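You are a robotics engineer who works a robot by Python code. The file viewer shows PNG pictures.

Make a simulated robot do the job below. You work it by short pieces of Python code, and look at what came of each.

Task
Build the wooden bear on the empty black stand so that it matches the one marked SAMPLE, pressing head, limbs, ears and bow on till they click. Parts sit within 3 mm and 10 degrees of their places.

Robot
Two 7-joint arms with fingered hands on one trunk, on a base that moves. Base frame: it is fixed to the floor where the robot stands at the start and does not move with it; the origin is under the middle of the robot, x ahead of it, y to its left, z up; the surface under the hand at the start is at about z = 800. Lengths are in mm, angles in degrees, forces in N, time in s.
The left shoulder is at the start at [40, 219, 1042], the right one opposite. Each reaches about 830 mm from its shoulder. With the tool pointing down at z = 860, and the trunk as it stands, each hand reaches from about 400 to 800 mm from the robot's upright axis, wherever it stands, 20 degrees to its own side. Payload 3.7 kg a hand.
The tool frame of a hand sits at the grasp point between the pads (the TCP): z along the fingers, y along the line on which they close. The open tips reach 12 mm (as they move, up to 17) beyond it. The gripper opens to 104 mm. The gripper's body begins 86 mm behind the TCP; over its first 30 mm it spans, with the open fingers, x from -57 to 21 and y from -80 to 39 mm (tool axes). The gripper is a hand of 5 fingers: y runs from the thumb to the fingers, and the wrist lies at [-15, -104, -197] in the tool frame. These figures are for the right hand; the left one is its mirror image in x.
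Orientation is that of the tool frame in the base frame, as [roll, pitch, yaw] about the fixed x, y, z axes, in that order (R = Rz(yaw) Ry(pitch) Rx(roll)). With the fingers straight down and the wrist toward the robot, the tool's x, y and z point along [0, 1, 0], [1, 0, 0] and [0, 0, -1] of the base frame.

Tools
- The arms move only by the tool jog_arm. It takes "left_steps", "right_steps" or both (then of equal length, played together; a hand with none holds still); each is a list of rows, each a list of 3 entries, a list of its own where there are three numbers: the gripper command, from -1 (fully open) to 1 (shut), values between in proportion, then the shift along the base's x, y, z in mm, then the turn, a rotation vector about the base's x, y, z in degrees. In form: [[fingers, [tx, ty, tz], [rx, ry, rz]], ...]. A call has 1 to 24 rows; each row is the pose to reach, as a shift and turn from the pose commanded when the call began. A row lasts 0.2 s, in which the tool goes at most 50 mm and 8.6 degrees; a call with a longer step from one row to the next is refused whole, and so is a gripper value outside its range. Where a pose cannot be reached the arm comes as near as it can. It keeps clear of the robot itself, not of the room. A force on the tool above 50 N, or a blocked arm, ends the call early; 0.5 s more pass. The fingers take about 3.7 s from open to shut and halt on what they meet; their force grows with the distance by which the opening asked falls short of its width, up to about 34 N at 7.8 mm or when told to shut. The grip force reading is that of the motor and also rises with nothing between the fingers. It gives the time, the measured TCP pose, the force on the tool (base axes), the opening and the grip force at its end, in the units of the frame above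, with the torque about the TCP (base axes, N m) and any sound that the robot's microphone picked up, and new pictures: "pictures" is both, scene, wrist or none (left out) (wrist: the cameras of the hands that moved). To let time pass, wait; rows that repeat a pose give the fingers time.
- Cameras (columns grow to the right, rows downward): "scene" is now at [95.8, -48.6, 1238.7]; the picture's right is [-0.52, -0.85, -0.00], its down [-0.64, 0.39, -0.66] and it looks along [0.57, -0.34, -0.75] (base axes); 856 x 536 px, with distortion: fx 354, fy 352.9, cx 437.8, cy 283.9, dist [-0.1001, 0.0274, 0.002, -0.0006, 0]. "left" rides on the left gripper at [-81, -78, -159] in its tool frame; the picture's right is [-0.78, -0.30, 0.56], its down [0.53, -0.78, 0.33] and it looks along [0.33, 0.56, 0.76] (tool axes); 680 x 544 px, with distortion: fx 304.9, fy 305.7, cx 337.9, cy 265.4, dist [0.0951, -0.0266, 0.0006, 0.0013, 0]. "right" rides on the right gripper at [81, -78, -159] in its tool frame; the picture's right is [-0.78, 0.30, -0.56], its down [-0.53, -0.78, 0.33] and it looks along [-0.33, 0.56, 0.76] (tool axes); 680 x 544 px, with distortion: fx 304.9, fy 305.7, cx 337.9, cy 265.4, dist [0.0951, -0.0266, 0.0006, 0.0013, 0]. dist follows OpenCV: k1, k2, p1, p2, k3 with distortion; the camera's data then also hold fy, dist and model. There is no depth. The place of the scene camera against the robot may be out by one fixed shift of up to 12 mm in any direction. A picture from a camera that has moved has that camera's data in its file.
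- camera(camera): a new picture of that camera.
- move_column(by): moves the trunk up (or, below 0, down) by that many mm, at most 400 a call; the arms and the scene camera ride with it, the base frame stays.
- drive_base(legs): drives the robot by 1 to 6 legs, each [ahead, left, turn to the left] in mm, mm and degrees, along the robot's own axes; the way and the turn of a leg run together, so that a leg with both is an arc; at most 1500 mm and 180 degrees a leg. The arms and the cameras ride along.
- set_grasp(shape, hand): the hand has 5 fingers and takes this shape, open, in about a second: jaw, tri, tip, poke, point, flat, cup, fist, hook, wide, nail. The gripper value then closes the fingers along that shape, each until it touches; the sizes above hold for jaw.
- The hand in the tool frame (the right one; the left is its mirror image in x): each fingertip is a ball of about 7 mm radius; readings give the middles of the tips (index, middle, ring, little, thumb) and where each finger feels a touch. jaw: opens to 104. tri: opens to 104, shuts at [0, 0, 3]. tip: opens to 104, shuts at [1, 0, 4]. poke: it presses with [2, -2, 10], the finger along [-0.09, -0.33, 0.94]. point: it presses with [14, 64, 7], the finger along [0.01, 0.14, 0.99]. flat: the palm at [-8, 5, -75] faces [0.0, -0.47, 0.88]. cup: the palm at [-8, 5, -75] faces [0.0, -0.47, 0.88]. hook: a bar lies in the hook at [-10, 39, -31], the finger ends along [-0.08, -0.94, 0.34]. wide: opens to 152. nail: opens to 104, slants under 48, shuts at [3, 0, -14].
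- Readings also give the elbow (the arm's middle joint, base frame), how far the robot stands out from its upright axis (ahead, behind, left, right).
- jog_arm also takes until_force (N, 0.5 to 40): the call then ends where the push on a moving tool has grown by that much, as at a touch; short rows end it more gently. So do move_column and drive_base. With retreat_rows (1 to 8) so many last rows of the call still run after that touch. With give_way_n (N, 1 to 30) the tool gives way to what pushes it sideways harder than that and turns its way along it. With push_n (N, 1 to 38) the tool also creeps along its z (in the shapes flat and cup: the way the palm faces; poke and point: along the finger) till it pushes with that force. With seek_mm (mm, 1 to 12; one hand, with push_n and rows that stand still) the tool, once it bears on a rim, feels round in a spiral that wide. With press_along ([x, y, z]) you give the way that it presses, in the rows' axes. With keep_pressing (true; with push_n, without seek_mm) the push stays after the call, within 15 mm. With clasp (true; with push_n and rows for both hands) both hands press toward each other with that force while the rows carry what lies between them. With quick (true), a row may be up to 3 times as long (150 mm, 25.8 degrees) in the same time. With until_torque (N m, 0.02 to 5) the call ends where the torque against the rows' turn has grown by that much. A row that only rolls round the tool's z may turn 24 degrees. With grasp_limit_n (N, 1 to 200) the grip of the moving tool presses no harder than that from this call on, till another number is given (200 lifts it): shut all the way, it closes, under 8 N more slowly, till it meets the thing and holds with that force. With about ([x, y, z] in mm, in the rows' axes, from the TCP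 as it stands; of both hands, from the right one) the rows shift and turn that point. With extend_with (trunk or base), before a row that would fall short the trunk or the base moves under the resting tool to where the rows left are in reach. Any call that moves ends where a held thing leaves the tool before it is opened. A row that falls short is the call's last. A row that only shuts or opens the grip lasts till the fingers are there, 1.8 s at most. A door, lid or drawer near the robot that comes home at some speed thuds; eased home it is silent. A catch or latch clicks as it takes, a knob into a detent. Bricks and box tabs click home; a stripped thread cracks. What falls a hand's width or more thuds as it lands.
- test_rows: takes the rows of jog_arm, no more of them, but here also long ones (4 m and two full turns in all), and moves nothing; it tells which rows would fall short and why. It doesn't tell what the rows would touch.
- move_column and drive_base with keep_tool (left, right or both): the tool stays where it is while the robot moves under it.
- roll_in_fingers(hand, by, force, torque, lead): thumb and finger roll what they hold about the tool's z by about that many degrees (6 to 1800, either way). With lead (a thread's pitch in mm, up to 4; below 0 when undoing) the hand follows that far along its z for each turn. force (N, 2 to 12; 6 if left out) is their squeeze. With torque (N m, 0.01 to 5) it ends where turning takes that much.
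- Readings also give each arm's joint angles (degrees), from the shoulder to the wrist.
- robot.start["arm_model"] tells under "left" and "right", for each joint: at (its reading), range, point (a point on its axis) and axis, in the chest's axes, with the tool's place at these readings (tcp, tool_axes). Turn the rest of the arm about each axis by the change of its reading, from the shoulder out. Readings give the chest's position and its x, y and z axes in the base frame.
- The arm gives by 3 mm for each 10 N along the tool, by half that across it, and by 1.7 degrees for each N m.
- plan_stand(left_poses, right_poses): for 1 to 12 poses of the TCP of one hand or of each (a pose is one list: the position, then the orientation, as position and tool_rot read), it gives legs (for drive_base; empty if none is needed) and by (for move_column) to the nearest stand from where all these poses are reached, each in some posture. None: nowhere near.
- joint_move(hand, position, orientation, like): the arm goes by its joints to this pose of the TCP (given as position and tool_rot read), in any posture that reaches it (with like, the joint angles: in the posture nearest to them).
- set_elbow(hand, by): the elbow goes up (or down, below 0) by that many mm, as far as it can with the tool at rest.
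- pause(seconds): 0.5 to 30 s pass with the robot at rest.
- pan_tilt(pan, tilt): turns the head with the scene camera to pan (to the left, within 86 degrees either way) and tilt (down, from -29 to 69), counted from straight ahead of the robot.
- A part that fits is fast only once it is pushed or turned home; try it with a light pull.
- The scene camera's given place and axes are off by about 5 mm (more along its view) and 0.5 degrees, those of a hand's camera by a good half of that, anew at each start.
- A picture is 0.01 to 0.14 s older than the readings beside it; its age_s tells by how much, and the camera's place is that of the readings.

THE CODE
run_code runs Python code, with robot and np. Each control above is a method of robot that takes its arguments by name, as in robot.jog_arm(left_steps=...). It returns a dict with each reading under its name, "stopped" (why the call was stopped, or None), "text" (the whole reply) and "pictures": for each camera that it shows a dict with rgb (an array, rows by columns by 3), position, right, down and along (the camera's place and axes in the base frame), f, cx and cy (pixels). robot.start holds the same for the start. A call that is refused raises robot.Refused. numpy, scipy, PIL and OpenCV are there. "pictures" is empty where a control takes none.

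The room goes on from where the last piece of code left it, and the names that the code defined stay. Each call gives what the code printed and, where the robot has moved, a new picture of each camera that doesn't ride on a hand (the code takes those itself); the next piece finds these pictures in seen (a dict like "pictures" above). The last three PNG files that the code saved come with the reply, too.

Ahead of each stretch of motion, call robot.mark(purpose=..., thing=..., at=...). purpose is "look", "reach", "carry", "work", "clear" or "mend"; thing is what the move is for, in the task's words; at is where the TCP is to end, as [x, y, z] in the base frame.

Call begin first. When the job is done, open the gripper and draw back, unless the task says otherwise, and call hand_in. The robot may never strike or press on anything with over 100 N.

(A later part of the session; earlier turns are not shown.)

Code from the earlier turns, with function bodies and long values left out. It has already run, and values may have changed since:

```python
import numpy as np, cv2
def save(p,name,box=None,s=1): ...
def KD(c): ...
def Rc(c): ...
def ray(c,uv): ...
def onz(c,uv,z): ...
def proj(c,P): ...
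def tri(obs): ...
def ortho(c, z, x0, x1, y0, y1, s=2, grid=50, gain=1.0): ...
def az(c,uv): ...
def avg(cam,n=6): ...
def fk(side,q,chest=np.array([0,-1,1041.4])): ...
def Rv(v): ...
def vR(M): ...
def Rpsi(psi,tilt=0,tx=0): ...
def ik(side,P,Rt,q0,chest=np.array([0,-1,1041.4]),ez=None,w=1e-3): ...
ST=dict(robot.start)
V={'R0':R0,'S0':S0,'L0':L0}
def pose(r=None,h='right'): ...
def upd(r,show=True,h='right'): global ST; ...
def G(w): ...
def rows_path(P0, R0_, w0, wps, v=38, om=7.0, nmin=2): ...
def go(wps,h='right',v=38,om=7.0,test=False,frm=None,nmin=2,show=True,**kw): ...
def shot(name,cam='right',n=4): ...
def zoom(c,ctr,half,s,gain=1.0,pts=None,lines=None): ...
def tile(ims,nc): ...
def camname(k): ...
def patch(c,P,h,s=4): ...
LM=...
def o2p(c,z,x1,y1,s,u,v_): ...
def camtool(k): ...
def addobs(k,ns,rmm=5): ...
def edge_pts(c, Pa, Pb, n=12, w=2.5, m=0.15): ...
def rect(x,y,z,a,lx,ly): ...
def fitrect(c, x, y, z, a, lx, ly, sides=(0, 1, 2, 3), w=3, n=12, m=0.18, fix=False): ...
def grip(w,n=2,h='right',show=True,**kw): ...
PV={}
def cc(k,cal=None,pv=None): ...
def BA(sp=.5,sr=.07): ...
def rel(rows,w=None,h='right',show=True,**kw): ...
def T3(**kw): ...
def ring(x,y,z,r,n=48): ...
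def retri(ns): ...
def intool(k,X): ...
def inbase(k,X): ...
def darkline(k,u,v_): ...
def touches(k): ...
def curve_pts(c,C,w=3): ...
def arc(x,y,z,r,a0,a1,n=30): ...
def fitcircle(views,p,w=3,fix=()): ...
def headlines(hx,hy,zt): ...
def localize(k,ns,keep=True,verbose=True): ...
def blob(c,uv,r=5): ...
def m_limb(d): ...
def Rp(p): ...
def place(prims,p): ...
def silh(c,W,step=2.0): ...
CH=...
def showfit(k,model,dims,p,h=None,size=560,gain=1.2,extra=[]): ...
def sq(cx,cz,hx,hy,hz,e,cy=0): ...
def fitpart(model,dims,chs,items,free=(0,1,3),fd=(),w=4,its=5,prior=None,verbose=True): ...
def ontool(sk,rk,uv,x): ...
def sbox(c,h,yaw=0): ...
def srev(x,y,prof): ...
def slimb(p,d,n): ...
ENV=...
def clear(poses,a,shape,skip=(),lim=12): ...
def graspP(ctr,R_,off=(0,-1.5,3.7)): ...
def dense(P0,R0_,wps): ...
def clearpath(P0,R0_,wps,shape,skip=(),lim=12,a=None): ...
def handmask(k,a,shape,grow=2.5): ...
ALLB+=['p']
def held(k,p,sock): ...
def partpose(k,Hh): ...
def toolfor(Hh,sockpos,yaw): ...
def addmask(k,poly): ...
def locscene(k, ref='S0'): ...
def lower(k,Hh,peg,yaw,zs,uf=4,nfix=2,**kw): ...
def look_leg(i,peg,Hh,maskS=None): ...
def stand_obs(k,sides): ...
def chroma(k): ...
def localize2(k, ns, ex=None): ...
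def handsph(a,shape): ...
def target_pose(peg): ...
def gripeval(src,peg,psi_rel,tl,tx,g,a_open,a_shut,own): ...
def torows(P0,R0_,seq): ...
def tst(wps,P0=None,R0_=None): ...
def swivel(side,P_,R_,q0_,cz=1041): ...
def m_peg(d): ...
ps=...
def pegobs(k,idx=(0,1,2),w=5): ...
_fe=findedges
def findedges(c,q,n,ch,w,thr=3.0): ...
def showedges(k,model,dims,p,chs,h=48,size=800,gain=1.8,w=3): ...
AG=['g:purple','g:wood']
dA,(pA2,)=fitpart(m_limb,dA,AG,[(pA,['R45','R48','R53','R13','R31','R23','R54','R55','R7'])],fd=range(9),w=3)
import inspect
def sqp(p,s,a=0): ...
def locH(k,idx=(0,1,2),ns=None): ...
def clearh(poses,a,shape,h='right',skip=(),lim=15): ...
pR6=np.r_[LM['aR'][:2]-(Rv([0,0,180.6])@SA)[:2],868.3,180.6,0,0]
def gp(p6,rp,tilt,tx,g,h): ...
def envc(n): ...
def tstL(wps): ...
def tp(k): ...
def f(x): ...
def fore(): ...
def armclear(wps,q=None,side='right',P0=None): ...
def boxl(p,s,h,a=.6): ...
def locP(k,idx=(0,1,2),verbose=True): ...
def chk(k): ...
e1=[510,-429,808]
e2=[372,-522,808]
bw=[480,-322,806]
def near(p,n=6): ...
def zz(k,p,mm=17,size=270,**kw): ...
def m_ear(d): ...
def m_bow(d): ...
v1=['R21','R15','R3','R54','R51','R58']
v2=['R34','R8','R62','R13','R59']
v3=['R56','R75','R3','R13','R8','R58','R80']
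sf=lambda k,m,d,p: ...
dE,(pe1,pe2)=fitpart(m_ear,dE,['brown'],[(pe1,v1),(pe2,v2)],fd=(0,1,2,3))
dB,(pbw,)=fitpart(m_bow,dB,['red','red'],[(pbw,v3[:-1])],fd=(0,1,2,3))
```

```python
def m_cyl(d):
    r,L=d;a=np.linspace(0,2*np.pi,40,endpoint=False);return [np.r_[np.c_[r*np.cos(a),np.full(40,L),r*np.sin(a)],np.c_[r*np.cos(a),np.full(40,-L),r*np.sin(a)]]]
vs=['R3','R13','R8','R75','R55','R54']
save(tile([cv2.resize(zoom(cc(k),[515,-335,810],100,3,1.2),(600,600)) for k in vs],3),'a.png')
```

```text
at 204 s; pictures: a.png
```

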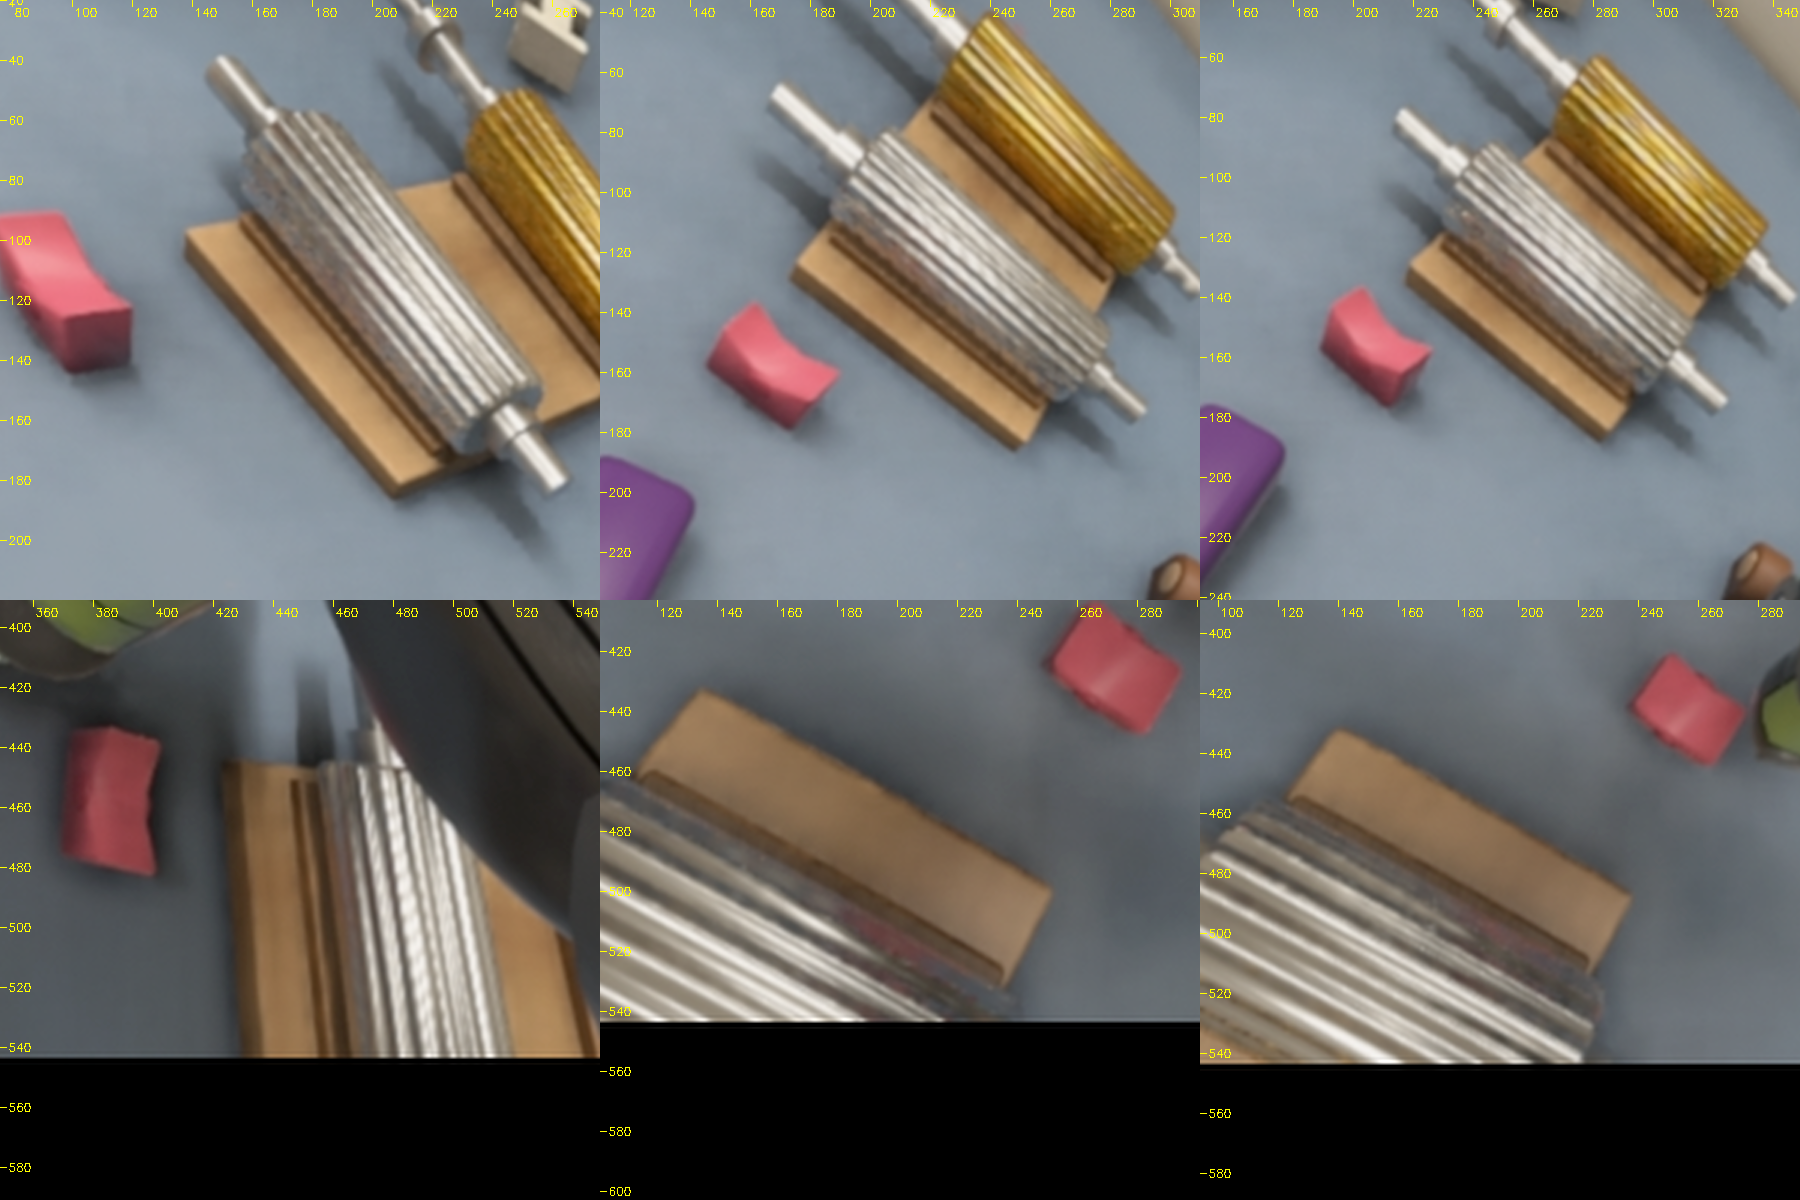

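```python
def tr(**kw):
    A=np.zeros((3,3));b=np.zeros(3)
    for k,uv in kw.items():
        o,d=ray(cc(k),np.array(uv,float));d=d/np.linalg.norm(d);M=np.eye(3)-np.outer(d,d);A+=M;b+=M@o
    X=np.linalg.solve(A,b);print(X,[np.linalg.norm(proj(cc(k),X)-uv).round(1) for k,uv in kw.items()]);return X
c1=tr(R3=(138,97),R13=(173.5,126),R55=(251.5,500),R54=(237.5,487.5))
c2=tr(R3=(207,182),R13=(251.5,183.5),R55=(134.5,432.5),R54=(140,432))
a1=tr(R3=(148,41),R13=(169,66),R8=(216,79),R77=(148,136))
a2=tr(R3=(261,182),R13=(289.5,173.5),R8=(322.5,175.5))
def scyl(a,b,r):
    a=np.array(a,float);b=np.array(b,float);L=np.linalg.norm(b-a);u=(b-a)/L
    def f(X):
        t=(X-a)@u;rr=np.linalg.norm(X-a-t[:,None]*u,axis=1);q=np.c_[rr-r,np.abs(t-L/2)-L/2];return np.linalg.norm(np.maximum(q,0),axis=1)+np.minimum(q.max(1),0)
    return f
u=(c2-c1);u[2]=0;yaw=np.degrees(np.arctan2(u[1],u[0]))+90;print(yaw);ex=Rv([0,0,yaw])@[1,0,0];m=(c1+c2)/2;u/=np.linalg.norm(u)
ax=m+ex*((a2-m)@ex);ax[2]=a2[2];print(ax)
ENV.pop('rolls',None);ENV['cradle']=sbox(np.r_[m[:2],803]+ex*42,[42,np.linalg.norm(c2-c1)/2,3],yaw);ENV['roll1']=scyl(ax-u*31,ax+u*31,12.5);ENV['axle1']=scyl(ax-u*56,ax+u*56,4.5);ENV['roll2']=scyl(ax+ex*42-u*65,ax+ex*42+u*56,13)
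for nm,p_ in (('ear1',pe1),('bow',pbw)):
    for rp in (0,180):
        for tilt in (-10,0,10):
            print(nm,round((p_[3]+rp+180)%360-180),tilt,clearh([gp(p_,rp,tilt,0,[0,0,10],'right')],20,'tip',skip=(nm,'table'),lim=20))
for tilt in (-10,0,10):
    for tx in (-7,0,7):
        g=gp(pe2,-90,tilt,tx,[0,0,11.7],'right');print(tilt,tx,clearh([g],23,'tip',skip=('ear2',),lim=25),(g[0]+g[1]@[0,14,4])[2].round(1))
```

```text
[ 505.23 -315.67  805.6 ] [np.float64(2.0), np.float64(1.6), np.float64(0.0), np.float64(0.2)]
[ 508.78 -375.21  806.8 ] [np.float64(1.3), np.float64(0.5), np.float64(0.7), np.float64(0.7)]
[ 523.88 -295.8   823.01] [np.float64(0.5), np.float64(0.7), np.float64(0.5), np.float64(0.8)]
[ 530.72 -392.77  821.93] [np.float64(0.4), np.float64(0.3), np.float64(0.2)]
3.421405620061833
[ 527.82 -344.2   821.93]
ear1 102 -10 {'bear': ('palm', 14.2)}
ear1 102 0 {'axle1': ('ring', 14.4)}
ear1 102 10 {'roll1': ('ring', 18.9), 'axle1': ('ring', 8.5), 'roll2': ('little', 15.1)}
ear1 -78 -10 {'bear': ('palm', 15.2), 'axle1': ('thumb', 17.2)}
ear1 -78 0 {'bear': ('palm', -1.7), 'axle1': ('thumb', 19.9)}
ear1 -78 10 {'bear': ('palm', -16.4), 'ledge': ('little', 12.5), 'hpegs': ('palm', 11.8), 'armL': ('palm', 15.0), 'armR': ('little', 10.1)}
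bow -2 -10 {'cradle': ('index', 0.2), 'roll1': ('index', -5.3), 'axle1': ('index', 2.7)}
bow -2 0 {'cradle': ('index', 0.3), 'roll1': ('index', -5.0), 'axle1': ('index', 3.0)}
bow -2 10 {'bear': ('palm', 16.9), 'cradle': ('index', 0.4), 'roll1': ('index', -4.9), 'axle1': ('index', 3.1)}
bow 178 -10 {'cradle': ('thumb', 0.8), 'roll1': ('thumb', -1.3), 'axle1': ('thumb', 6.7)}
bow 178 0 {'cradle': ('thumb', 0.8), 'roll1': ('thumb', -1.5), 'axle1': ('thumb', 6.5)}
bow 178 10 {'card': ('wrist', -12.7), 'cradle': ('thumb', 0.7), 'roll1': ('thumb', -2.0), 'axle1': ('thumb', 6.0)}
-10 -7 {'table': ('thumb', 1.2), 'stand': ('thumb', 0.3), 'bear': ('palm', 23.4), 'muzzle': ('palm', 18.3), 'ledge': ('index', 21.2), 'legR': ('thumb', 8.1), 'legR_end': ('thumb', 1.6), 'armR': ('palm', 8.8), 'armR_end': ('palm', 8.0)} 814.0
-10 0 {'table': ('thumb', 4.0), 'stand': ('thumb', 2.1), 'bear': ('palm', 21.0), 'muzzle': ('palm', 18.7), 'ledge': ('index', 23.0), 'legR': ('thumb', 9.7), 'legR_end': ('thumb', 5.4), 'armR': ('palm', 11.1), 'armR_end': ('thumb', 4.4)} 812.1
-10 7 {'table': ('index', 1.5), 'stand': ('thumb', 3.4), 'bear': ('palm', 18.4), 'muzzle': ('palm', 16.5), 'legR': ('thumb', 12.2), 'legR_end': ('thumb', 8.0), 'armR': ('thumb', 9.6), 'armR_end': ('thumb', -0.6)} 810.2
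0 -7 {'table': ('thumb', 1.1), 'stand': ('thumb', 1.6), 'legR': ('thumb', 12.6), 'legR_end': ('thumb', 7.7), 'armR': ('palm', 22.3), 'armR_end': ('palm', 19.3)} 814.0
0 0 {'table': ('thumb', 3.9), 'stand': ('thumb', 3.2), 'legR': ('thumb', 14.2), 'legR_end': ('thumb', 11.1), 'armR': ('palm', 23.8), 'armR_end': ('thumb', 15.4)} 812.0
0 7 {'table': ('index', 1.6), 'stand': ('thumb', 4.8), 'legR': ('thumb', 15.9), 'legR_end': ('thumb', 14.1), 'armR': ('thumb', 21.5), 'armR_end': ('thumb', 12.5)} 810.1
10 -7 {'table': ('thumb', 1.0), 'stand': ('thumb', 2.8), 'legR': ('thumb', 16.5), 'legR_end': ('thumb', 13.7)} 813.8
10 0 {'table': ('thumb', 3.8), 'stand': ('thumb', 4.2), 'legR': ('thumb', 17.9), 'legR_end': ('thumb', 16.1)} 811.9
10 7 {'table': ('index', 1.8), 'wallR': ('little', 24.9), 'stand': ('thumb', 5.6), 'legR': ('thumb', 19.6), 'legR_end': ('thumb', 18.2)} 810.0
at 204 s; pictures: none, as the robot has not moved
```

```python
GE=np.array([0,0,12.2]);gE=gp(pe2,-90,10,-5,GE,'right')
pEL=np.r_[LM['H0'][:2],948,.6,0,0];gEL=gp(pEL,-90,10,-5,GE,'right')
P,Rm=pose();P=P-[0,0,2.7]
w3=[(P+[0,-20,0],Rpsi(.4,11),60),(P+[-12,-40,-8],Rpsi(-14,9,-2),44),(gE[0]+[0,0,30],gE[1],32)]
print(clearpath(P,Rm,w3,'tip',lim=20,skip=('armR','armR_end')));print(clearpath(*w3[0][:2],w3[1:],'tip',lim=20))
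tst([(a,b) for a,b,_ in w3]+[gE,(gE[0]+[0,-3,100],gE[1]),(gE[0]+[5,5,175],Rpsi(-45,10,-5)),(gEL[0]+[0,0,30],gEL[1]),gEL]);print(clearh([gEL],15.5,'tip',lim=30))
armclear(w3+[gE,(gE[0]+[0,-3,100],gE[1]),(gE[0]+[5,5,175],Rpsi(-45,10,-5)),(gEL[0]+[0,0,30],gEL[1]),gEL])
robot.mark(purpose='clear',thing='right arm of the bear',at=w3[0][0].round().tolist())
r=rel([[0,0,-1.8],[0,0,-3.6],[0,0,-3.6,0,0,0,60],[0,0,-3.6,0,0,0,60]])
shot('R82');PV['R82']=PV['R81'].copy();locP('R82');fitpart(m_limb,dA,AG,[(pR6,['R82'])]);save(tile([showfit('R82',m_limb,dA,pR6,size=544),V['R82']['rgb']],2),'a.png')
```

```text
{'bear': ('index', 7.2, [403.0, -489.0, 881.0]), 'ledge': ('index', 2.9, [403.0, -489.0, 881.0]), 'hpegs': ('index', 16.1, [403.0, -489.0, 881.0]), 'wallR': ('wrist', 18.6, [403.0, -504.0, 881.0]), 'legR_end': ('thumb', 16.7, [370.0, -525.0, 846.0]), 'ear2': ('thumb', 18.6, [370.0, -525.0, 846.0]), 'stand': ('thumb', 19.6, [370.0, -525.0, 846.0])}
{'wallR': ('wrist', 19.3, [403.0, -507.0, 881.0]), 'ledge': ('index', 10.0, [403.0, -507.0, 881.0]), 'armR': ('index', 5.6, [403.0, -507.0, 881.0]), 'armR_end': ('thumb', 6.5, [403.0, -507.0, 881.0]), 'legR_end': ('thumb', 16.7, [370.0, -525.0, 846.0]), 'ear2': ('thumb', 18.6, [370.0, -525.0, 846.0]), 'stand': ('thumb', 19.6, [370.0, -525.0, 846.0])}
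    every row is in reach
{'bear': ('index', 7.2), 'hpegs': ('index', 2.3)}
q [ 136.   66. -125.  116.   71. -112.  130.] elbow [ 149. -502. 1139.] {'wallR': (np.float64(29.4), [388.0, -495.0, 993.0])}
t: 206.3
right_position: [403.9, -485.3, 878.9]
right_tool_rot: [179.3, -16.2, 90.4]
right_wrist_force: [0.3, -0.7, 0.2]
right_mean force: [0.02, -0.03, -0.12]
right_wrist_torque: [0.04, 0.01, 0.02]
right_finger_gap: 61.0
right_gripper_force: 0.0
right_shape: tip
right_fingertips: [[0.0, 38.2, 4.0], [-8.3, -3.8, -48.5], [-24.6, -6.3, -58.4], [-37.0, -7.8, -64.5], [-0.3, -37.9, 3.5]]
right_joint angles: [135.8, 102.2, -122.4, 100.1, 97.8, -66.0, 3.5]
right_elbow: [14.5, -532.7, 994.4]
right joints allow a turn about the tool's z of: [180.0, -110.0]
stands out: [459.0, 408.0, 425.0, 606.0]
chest position: [0.7, -2.0, 1041.5]
--
R82 pv [ 0.34  0.72 -0.81  0.    0.   -0.  ] {'H0': [0.1, -0.2], 'H1': [0.1, 0.1], 'H2': [-0.2, 0.1]}
n 94 med 0.19 sd [0.12 0.07 0.23] pose [ 407.98 -482.71  868.3   179.77    0.      0.  ]
at 206 s; pictures: scene, a.png
```

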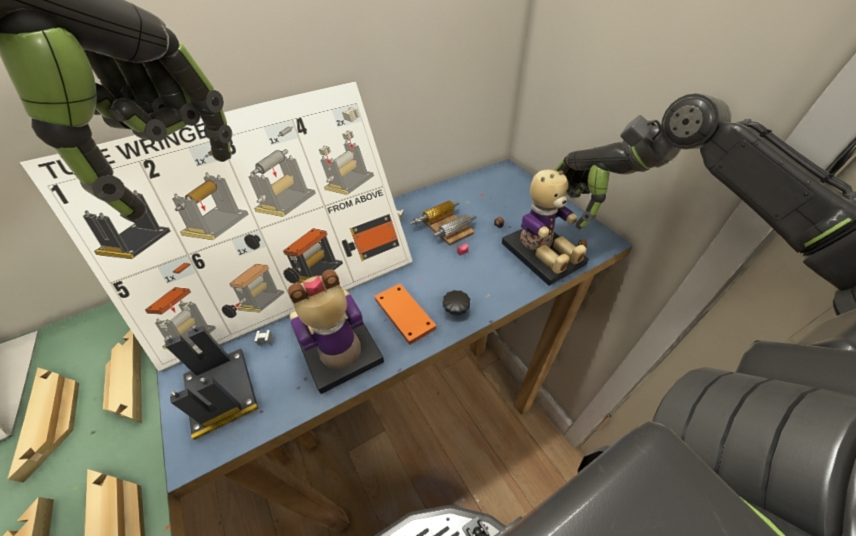

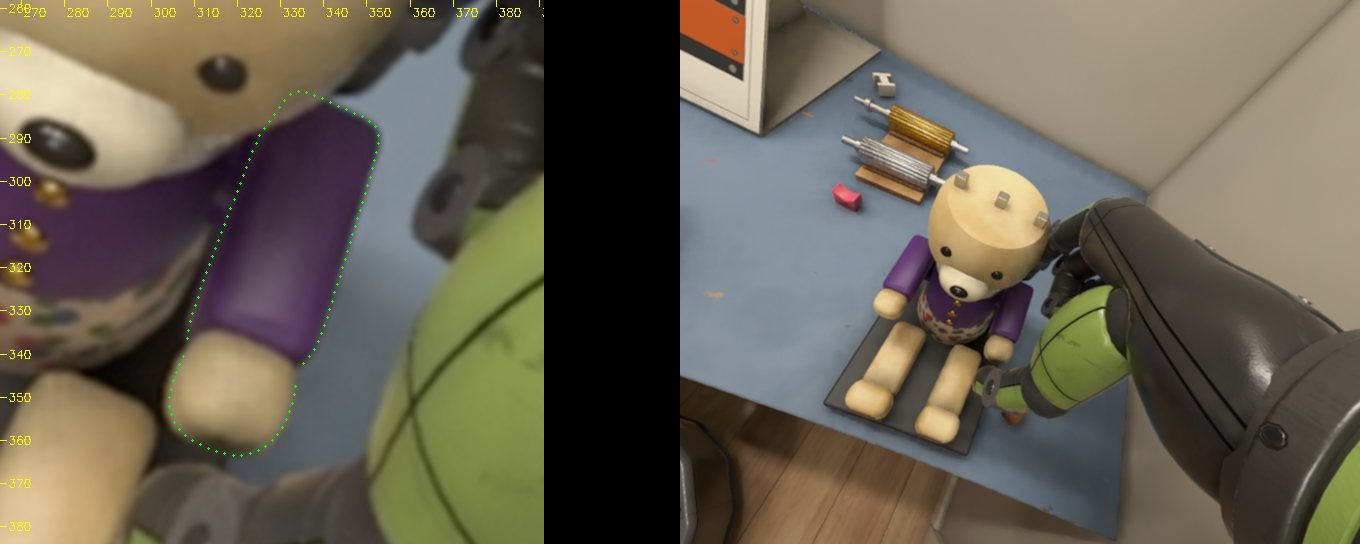

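```python
robot.mark(purpose='reach',thing='first ear',at=gE[0].round().tolist())
P,Rm=pose()
w3=[(P+[0,-22,1],Rpsi(.4,10.5),60),(P+[-12,-41,-6],Rpsi(-14,9,-2),46),(gE[0]+[0,0,26],gE[1],31)]
r=go(w3,v=14,om=5)
shot('R83');localize('R83',ALLB);Pt,Rtt=tp('R83');_,(q,)=fitpart(m_ear,dE,['brown'],[(pe2,['R83'])],w=5);g=gp(q,-90,10,-5,GE,'right');print(g[0]-Pt,vR(g[1]@Rtt.T))
save(tile([showfit('R83',m_ear,dE,q,size=544),V['R83']['rgb']],2),'a.png')
```

```text
t: 208.7
right_position: [370.4, -526.4, 844.1]
right_tool_rot: [175.1, -9.7, 57.9]
right_wrist_force: [0.5, -0.3, 0.4]
right_wrist_torque: [0.02, -0.01, 0.0]
right_finger_gap: 31.8
right_gripper_force: 0.0
right_shape: tip
right_fingertips: [[0.1, 23.1, 4.2], [-8.9, -4.3, -47.1], [-24.5, -7.1, -54.2], [-35.4, -8.5, -62.3], [0.2, -22.8, 3.5]]
right_joint angles: [130.8, 114.5, -120.0, 118.6, 59.0, -66.8, 44.6]
right_elbow: [-40.2, -513.7, 957.5]
right joints allow a turn about the tool's z of: [140.0, -200.0]
stands out: [453.0, 408.0, 426.0, 599.0]
chest position: [0.3, -1.8, 1041.8]
--
R83 pv [-0.55 -0.78  0.03 -0.02  0.01 -0.03] {'j': [0.0, 0.1], 'm': [0.3, 0.1], 'n': [-0.0, -0.1]}
n 57 med 0.16 sd [0.1  0.1  1.07] pose [ 369.13 -522.56  800.6    55.88    0.      0.  ]
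[ -0.22   0.93 -27.57] [ 0.2  -0.2  -2.07]
at 209 s; pictures: scene, a.png
```

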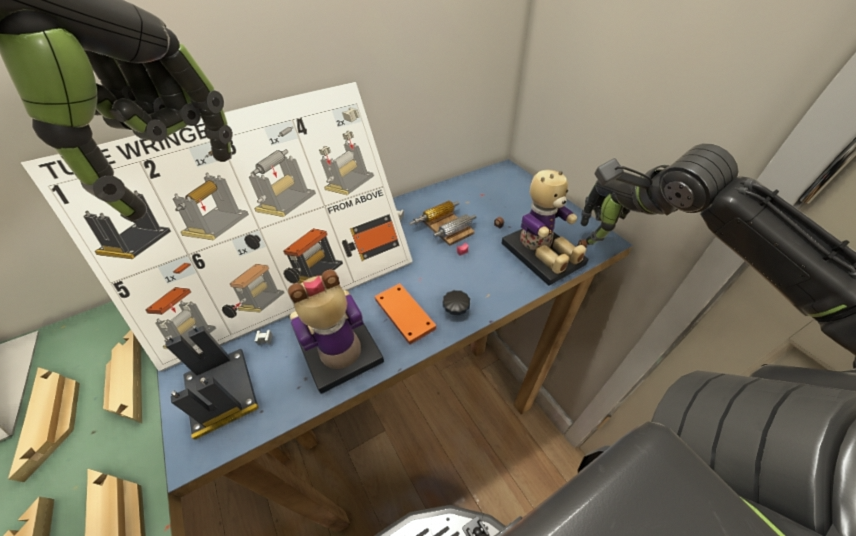

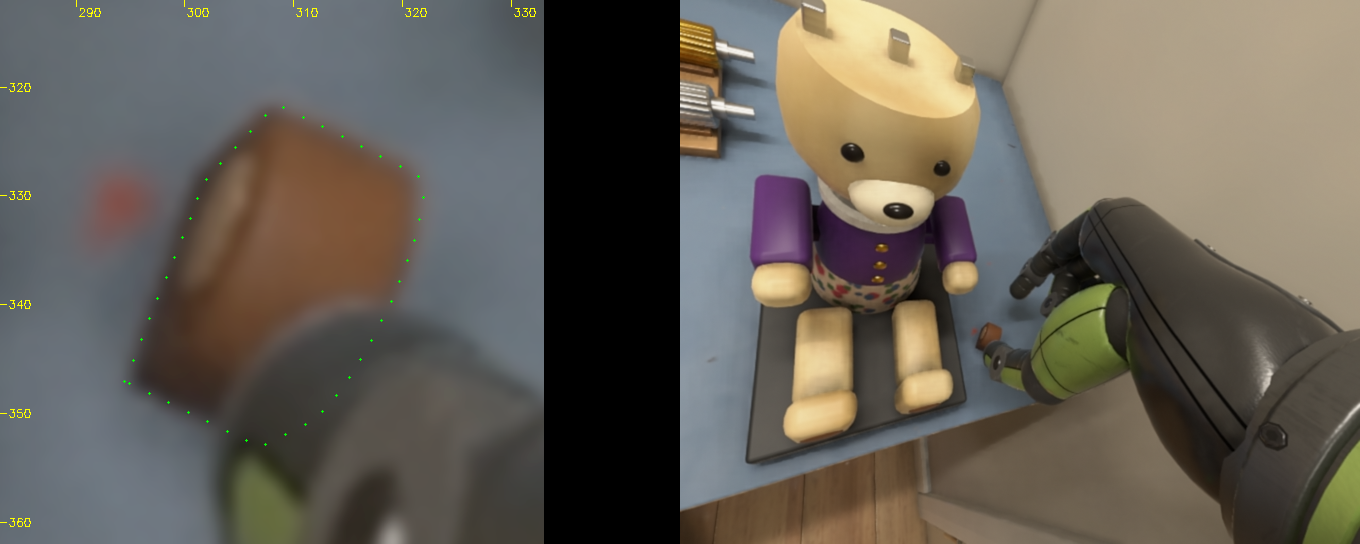

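```python
q[3]=57.3;g=gp(q,-90,10,-5,GE,'right');d=g[0]-Pt+[0,0,.3];rv=vR(g[1]@Rtt.T)
r=rel([[d[0]*min(1,2*f),d[1]*min(1,2*f),d[2]*f]+list(rv*min(1,2*f)) for f in (.2,.4,.6,.78,.92,1)],until_force=2.5)
shot('R84');localize('R84',ALLB);Pt,Rtt=tp('R84');_,(q,)=fitpart(m_ear,dE,['brown'],[(pe2,['R84'])],w=5);g=gp(q,-90,10,-5,GE,'right');print(g[0]-Pt,vR(g[1]@Rtt.T))
tips=[Pt+Rtt@np.array(ST['right_fingertips'][i]) for i in (0,4)];print([(t-q[:3])@Rp(q) for t in tips])
save(tile([showfit('R84',m_ear,dE,q,size=544,h=45,extra=tips),V['R84']['rgb']],2),'a.png')
```

```text
t: 210.3
right_position: [368.4, -524.0, 817.7]
right_tool_rot: [175.1, -10.2, 57.6]
right_wrist_force: [0.0, 0.2, -0.1]
right_wrist_torque: [0.01, 0.01, -0.02]
right_finger_gap: 31.9
right_gripper_force: 0.1
right_shape: tip
right_fingertips: [[0.1, 23.1, 4.2], [-8.9, -4.3, -47.1], [-24.5, -7.1, -54.2], [-35.4, -8.5, -62.3], [0.2, -22.8, 3.5]]
right_joint angles: [130.6, 116.2, -124.2, 118.7, 55.8, -63.0, 46.0]
right_elbow: [-48.4, -510.9, 949.0]
right joints allow a turn about the tool's z of: [130.0, -200.0]
stands out: [452.0, 409.0, 425.0, 597.0]
chest position: [0.2, -1.8, 1040.8]
--
R84 pv [ 0.24 -0.78 -0.59  0.    0.02 -0.03] {'j': [0.0, -0.1], 'm': [0.0, 0.3]}
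n 81 med 0.16 sd [0.08 0.09 0.79] pose [ 369.12 -523.51  800.6    56.79    0.      0.  ]
[ 2.03 -1.36 -1.34] [-0.31 -0.02 -0.77]
[array([ -0.44, -22.59,  15.05]), array([-0.37, 23.21, 11.96])]
at 210 s; pictures: scene, a.png
```

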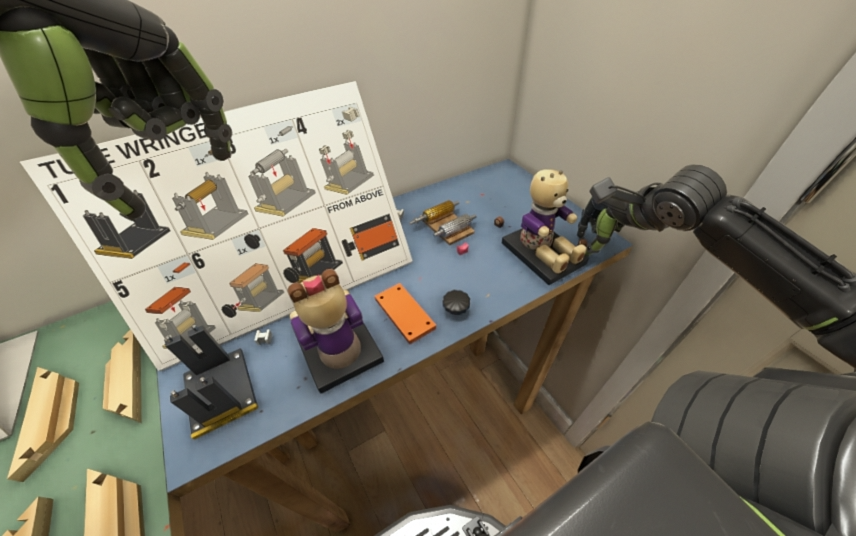

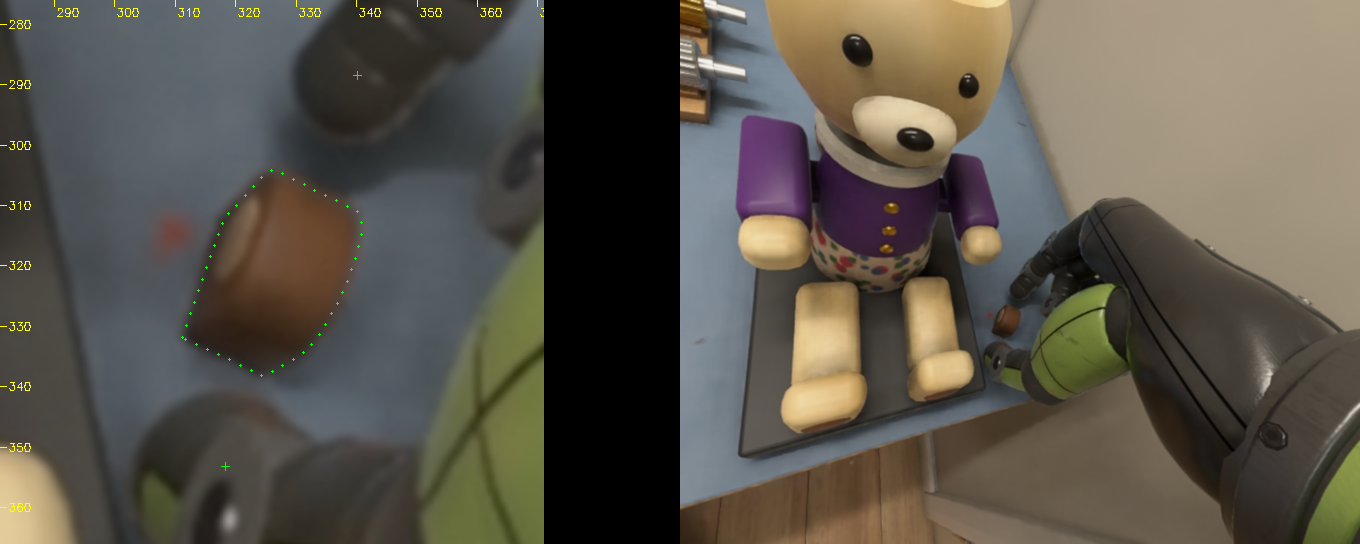

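```python
r=rel([[.5,-.1,-1.5,0,0,0,26],[.5,-.1,-1.5,0,0,0,0],[.5,-.1,-1.5,0,0,0,0]],grasp_limit_n=10)
shot('R85');localize('R85',ALLB);Pt,Rtt=tp('R85');_,(ph,)=fitpart(m_ear,dE,['brown'],[(q,['R85'])],w=5)
print([((Pt+Rtt@np.array(t))-ph[:3])@Rp(ph) for t in ST['right_touch'] if t is not None and not isinstance(t,str)])
tips=[Pt+Rtt@np.array(ST['right_fingertips'][i]) for i in (0,4)];print([(t-ph[:3])@Rp(ph) for t in tips])
save(tile([showfit('R84',m_ear,dE,q,size=544,h=30),showfit('R85',m_ear,dE,ph,size=544,h=30,extra=tips)],2),'a.png')
```

```text
t: 212.4
right_position: [368.9, -524.2, 816.3]
right_tool_rot: [175.1, -10.2, 57.6]
right_wrist_force: [-0.6, 0.4, -0.5]
right_mean force: [-0.02, -0.25, -0.42]
right_wrist_torque: [-0.01, -0.01, -0.01]
right_finger_gap: 12.2
right_gripper_force: 10.1
right_shape: tip
right_fingertips: [[1.1, 11.2, 3.7], [-7.8, -3.3, -54.2], [-24.8, -6.9, -62.3], [-36.0, -7.0, -68.0], [-0.6, -15.4, 2.8]]
right_touch: [[0.1, 7.1, 4.3], -, -, -, [0.1, -10.7, 2.5]]
right_joint angles: [130.5, 116.1, -124.4, 118.6, 55.7, -62.7, 46.1]
right_elbow: [-48.4, -510.9, 949.0]
right joints allow a turn about the tool's z of: [130.0, -190.0]
stands out: [453.0, 409.0, 425.0, 597.0]
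chest position: [0.2, -1.7, 1040.8]
--
R85 pv [ 0.23  0.09 -0.05  0.02  0.01 -0.03] {'j': [-0.1, -0.2], 'm': [0.2, 0.3]}
n 60 med 0.2 sd [0.11 0.1  0.95] pose [ 367.92 -522.75  800.6    57.92    0.      0.  ]
[array([-0.14, -8.62, 12.56]), array([-0.08,  9.26, 12.86])]
[array([  0.66, -12.67,  13.66]), array([-0.62, 13.93, 12.06])]
at 212 s; pictures: scene, a.png
```

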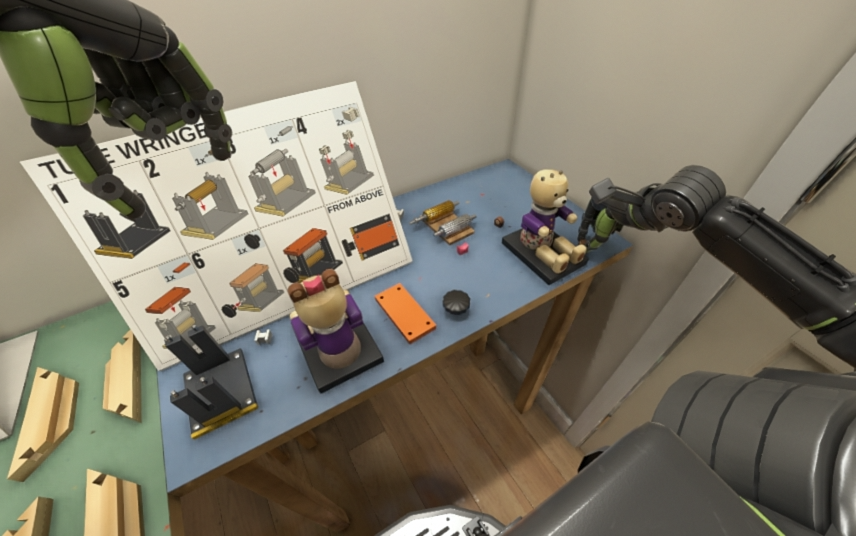

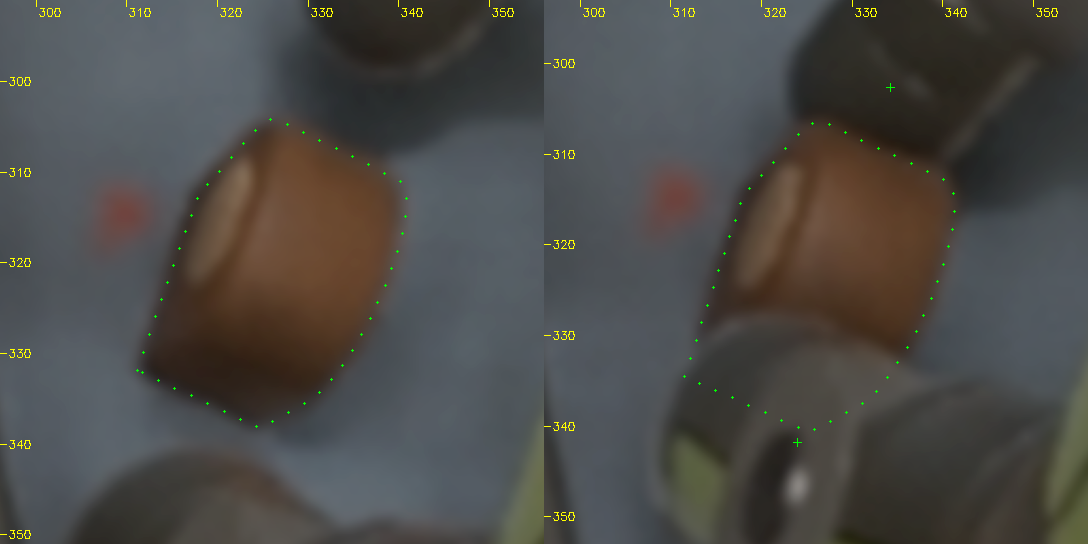

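```python
ENV.pop('ear2',None);ph[3]=57.3;Hh=held('R85',ph,[0,0,0]);P,Rm=pose()
tg,Rt=toolfor(Hh,np.r_[LM['H0'][:2]+[0,.6],948],.6);print(vR(Rt@Rpsi(-89.4,10,-5).T))
w4=[(P+[0,-1,25],Rm,0),(P+[0,-4,100],Rm,0),(P+[5,5,170],Rpsi(-48,10,-5),0),(tg+[-8,-12,30],Rpsi(-84,10,-5),0),(tg+[0,0,15],Rt,0)]
o=clearpath(P,Rm,w4,'tip',a=14,lim=25);print(o);go(w4,v=26,test=True)
robot.mark(purpose='carry',thing='first ear',at=tg.round().tolist())
```

```text
[ 0.23 -0.19  0.31]
{'table': ('thumb', 6.5, [369.0, -524.0, 820.0]), 'stand': ('thumb', 8.1, [369.0, -524.0, 820.0]), 'legR': ('thumb', 19.4, [369.0, -524.0, 820.0]), 'legR_end': ('thumb', 16.7, [369.0, -524.0, 820.0]), 'hpegs': ('index', 17.4, [420.0, -430.0, 979.0]), 'bear': ('thumb', 21.3, [420.0, -430.0, 979.0])}
14 rows; every row is in reach
right fingertips at the last pose, as now bent (base frame): [[423.0, -442.0, 975.0], [404.0, -423.0, 1030.0], [386.0, -419.0, 1034.0], [374.0, -418.0, 1038.0], [422.0, -416.0, 974.0]]
at 212 s; pictures: scene
```

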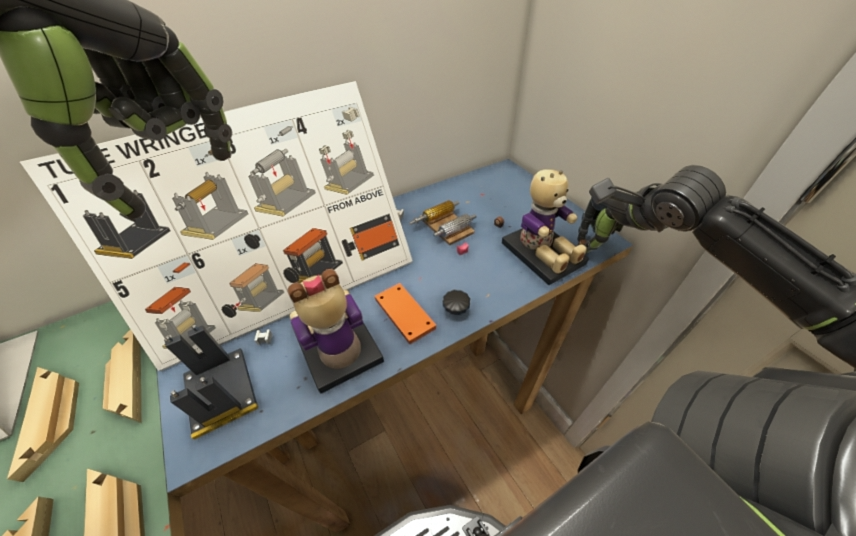

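```python
w4[-2]=(tg+[-8,-12,34],)+w4[-2][1:];w4[-1]=(tg+[0,0,17],Rt,0)
r=go(w4,v=24,om=5)
def chkE(k,model,dims,chs,peg,idx=(0,1,2),free=(0,1,3),h=60):
    locP(k,idx);pp=partpose(k,Hh);print('pred',pp);_,(q,)=fitpart(model,dims,chs,[(pp,[k])],free=free);print('off',pp[:3]-peg,q[:3]-peg);c=cc(k)
    save(tile([showfit(k,model,dims,pp,size=544,h=30),zoom(c,LM['H1'],h,544/2/h,1.1,lines=[sqp(LM['H%d'%i]+[0,0,3.08],4.7) for i in range(3)])],2),'a.png');save(V[k],'b.png');return q
shot('R86');localize('R86',ALLB);q=chkE('R86',m_ear,dE,['brown'],np.r_[LM['H0'][:2],948],idx=(1,2))
```

```text
t: 216.4
right_position: [424.1, -431.9, 978.9]
right_tool_rot: [175.4, -10.0, 0.6]
right_wrist_force: [0.3, 0.2, 0.5]
right_wrist_torque: [0.01, -0.02, -0.02]
right_finger_gap: 12.2
right_gripper_force: 10.1
right_shape: tip
right_fingertips: [[1.1, 11.2, 3.7], [-8.0, -2.4, -58.7], [-25.0, -5.5, -65.2], [-37.8, -4.6, -71.0], [-0.6, -15.4, 2.8]]
right_touch: [[0.1, 7.4, 4.2], -, -, -, [-0.3, -10.7, 3.3]]
right_joint angles: [133.2, 65.9, -117.9, 114.1, 71.1, -115.1, 127.5]
right_elbow: [153.2, -503.1, 1135.0]
right joints allow a turn about the tool's z of: [60.0, -280.0]
stands out: [454.0, 408.0, 425.0, 577.0]
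chest position: [0.7, 0.0, 1040.5]
--
R86 pv [-0.12 -0.46  0.14 -0.02  0.01  0.02] {'c': [-0.1, 0.2], 'd': [0.0, -0.0], 'j': [0.2, -0.2], 'l': [-0.1, 0.1], 'm': [0.1, -0.1]}
R86 pv [-1.14  0.01  0.52 -0.    0.    0.  ] {'H1': [2.6, 0.3], 'H2': [-1.4, -0.3]}
pred [ 420.59 -428.06  963.06    0.32    0.26    0.28]
n 33 med 0.36 sd [0.2  0.2  2.16] pose [ 418.62 -428.56  963.06   10.56    0.26    0.28]
off [-0.12  1.43 15.06] [-2.1   0.93 15.06]
at 216 s; pictures: scene, a.png, b.png
```

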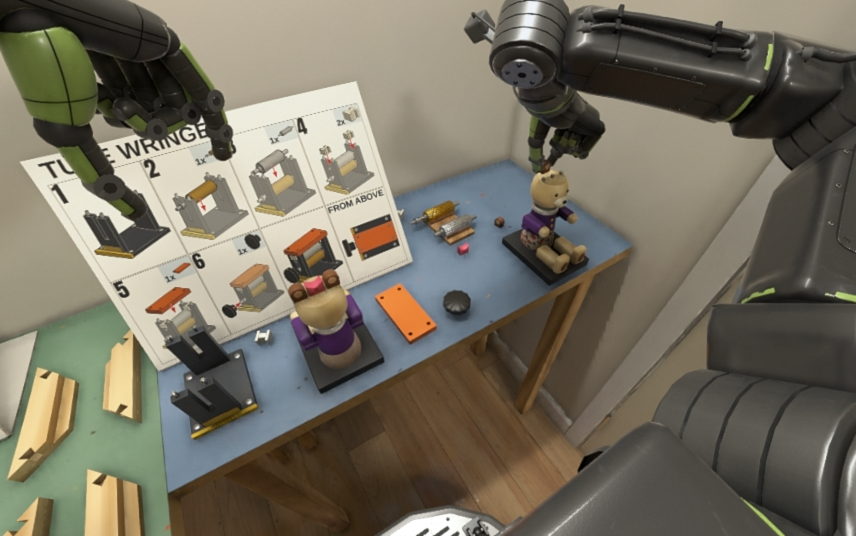

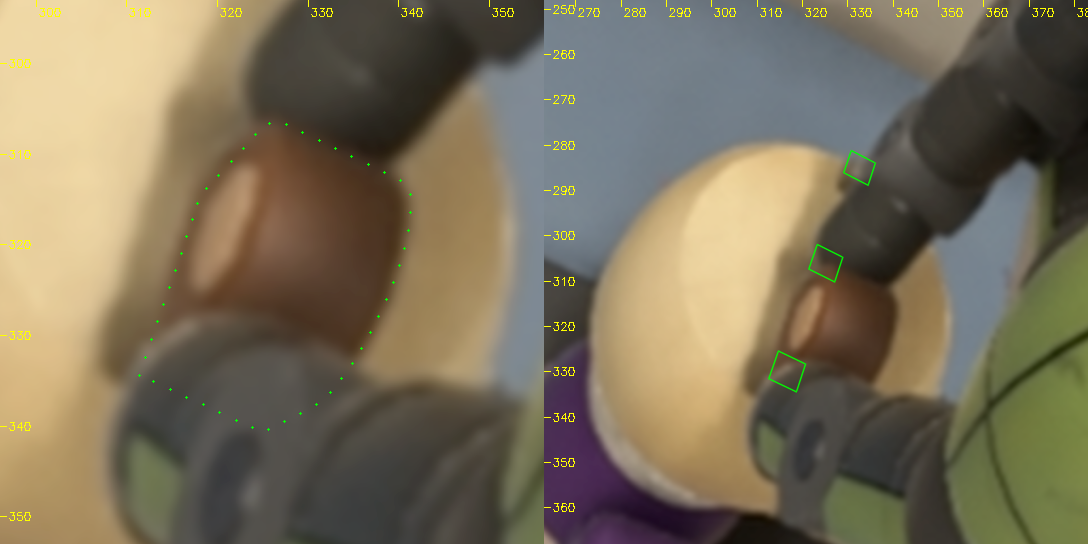

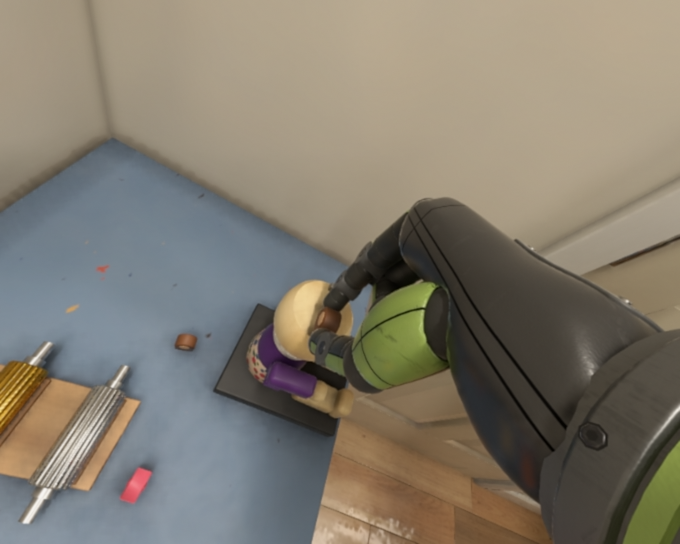

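```python
def m_head(d):
    R0,zc,k2,k4=d;zs=np.linspace(903,948,16);u=(zs-zc)/22;rs=R0-k2*u**2-k4*u**4;a=np.linspace(0,2*np.pi,72,endpoint=False)
    return [np.concatenate([np.c_[r*np.cos(a),r*np.sin(a),np.full(72,z-948)] for r,z in zip(rs,zs)])]
dH=np.array([30,926,4,2.5])
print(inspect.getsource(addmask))
hv=['R58','R59','R60','R77','R78','R80']
for k in hv: addmask(k,31,'tip') if len(inspect.signature(addmask).parameters)>=3 else addmask(k)
pH=np.r_[LM['H1'][:2],948,0,0,0]
dH,ps=fitpart(m_head,dH,['wood'],[(pH,hv)],free=(0,1),fd=(0,1,2,3))
for k in hv: fitpart(m_head,dH,['wood'],[(pH,[k])],free=(0,1))
print(LM['H0'],LM['H1'],LM['H2'])
localize('R86',ALLB);addmask('R86',13.3,'tip') if len(inspect.signature(addmask).parameters)>=3 else addmask('R86')
_,(hq,)=fitpart(m_head,dH,['wood'],[(pH,['R86'])],free=(0,1));print(partpose('R86',Hh))
print(fitcircle([('R86',-70,60)],[hq[0],hq[1],948,23.5],fix=(2,3)))
save(tile([showfit(k,m_head,dH,ps[0] if k!='R86' else hq,size=600) for k in ('R58','R78','R86')],3),'a.png')
```

```text
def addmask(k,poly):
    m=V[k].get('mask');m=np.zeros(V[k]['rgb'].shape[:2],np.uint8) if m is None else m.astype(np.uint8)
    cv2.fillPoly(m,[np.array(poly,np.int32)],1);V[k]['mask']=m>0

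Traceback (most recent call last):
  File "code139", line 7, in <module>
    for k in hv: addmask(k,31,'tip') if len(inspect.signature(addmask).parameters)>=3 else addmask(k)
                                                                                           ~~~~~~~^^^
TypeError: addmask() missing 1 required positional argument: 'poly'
at 216 s; pictures: none, as the robot has not moved
```

```python
for k in hv: handmask(k,31,'tip')
pH=np.r_[LM['H1'][:2],948,0,0,0]
dH,ps=fitpart(m_head,dH,['wood'],[(pH,hv)],free=(0,1),fd=(0,1,2,3))
for k in hv: fitpart(m_head,dH,['wood'],[(pH,[k])],free=(0,1))
print(LM['H0'],LM['H1'],LM['H2'])
localize('R86',ALLB);handmask('R86',13.3,'tip')
_,(hq,)=fitpart(m_head,dH,['wood'],[(pH,['R86'])],free=(0,1));print(partpose('R86',Hh))
print(fitcircle([('R86',-70,60)],[hq[0],hq[1],948,23.5],fix=(2,3)))
save(tile([showfit(k,m_head,dH,ps[0] if k!='R86' else hq,size=600) for k in ('R58','R78','R86')],3),'a.png')
```

```text
n 459 med 0.3 sd [0.03 0.03] dims [ 29.4  926.97   3.07   3.54]
pose [ 420.41 -448.91  948.      0.      0.      0.  ]
n 83 med 0.22 sd [0.05 0.06] pose [ 420.36 -449.14  948.      0.      0.      0.  ]
n 69 med 0.2 sd [0.06 0.06] pose [ 420.4  -449.31  948.      0.      0.      0.  ]
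n 71 med 0.26 sd [0.06 0.06] pose [ 420.37 -449.12  948.      0.      0.      0.  ]
n 77 med 0.2 sd [0.08 0.06] pose [ 420.43 -448.57  948.      0.      0.      0.  ]
n 76 med 0.18 sd [0.08 0.06] pose [ 420.41 -448.68  948.      0.      0.      0.  ]
n 77 med 0.24 sd [0.09 0.06] pose [ 420.43 -448.67  948.      0.      0.      0.  ]
[ 420.72 -429.49  950.76] [ 420.38 -449.11  950.76] [ 420.09 -468.45  950.76]
R86 pv [-0.12 -0.46  0.14 -0.02  0.01  0.02] {'c': [-0.1, 0.2], 'd': [0.0, -0.0], 'j': [0.2, -0.2], 'l': [-0.1, 0.1], 'm': [0.1, -0.1]}
n 62 med 0.18 sd [0.1  0.14] pose [ 420.14 -449.69  948.      0.      0.      0.  ]
[ 421.61 -428.61  962.72    0.33    0.26    0.26]
(array([ 420.36, -449.76,  948.  ,   23.5 ]), np.float64(0.11409315612613555))
at 216 s; pictures: a.png
```

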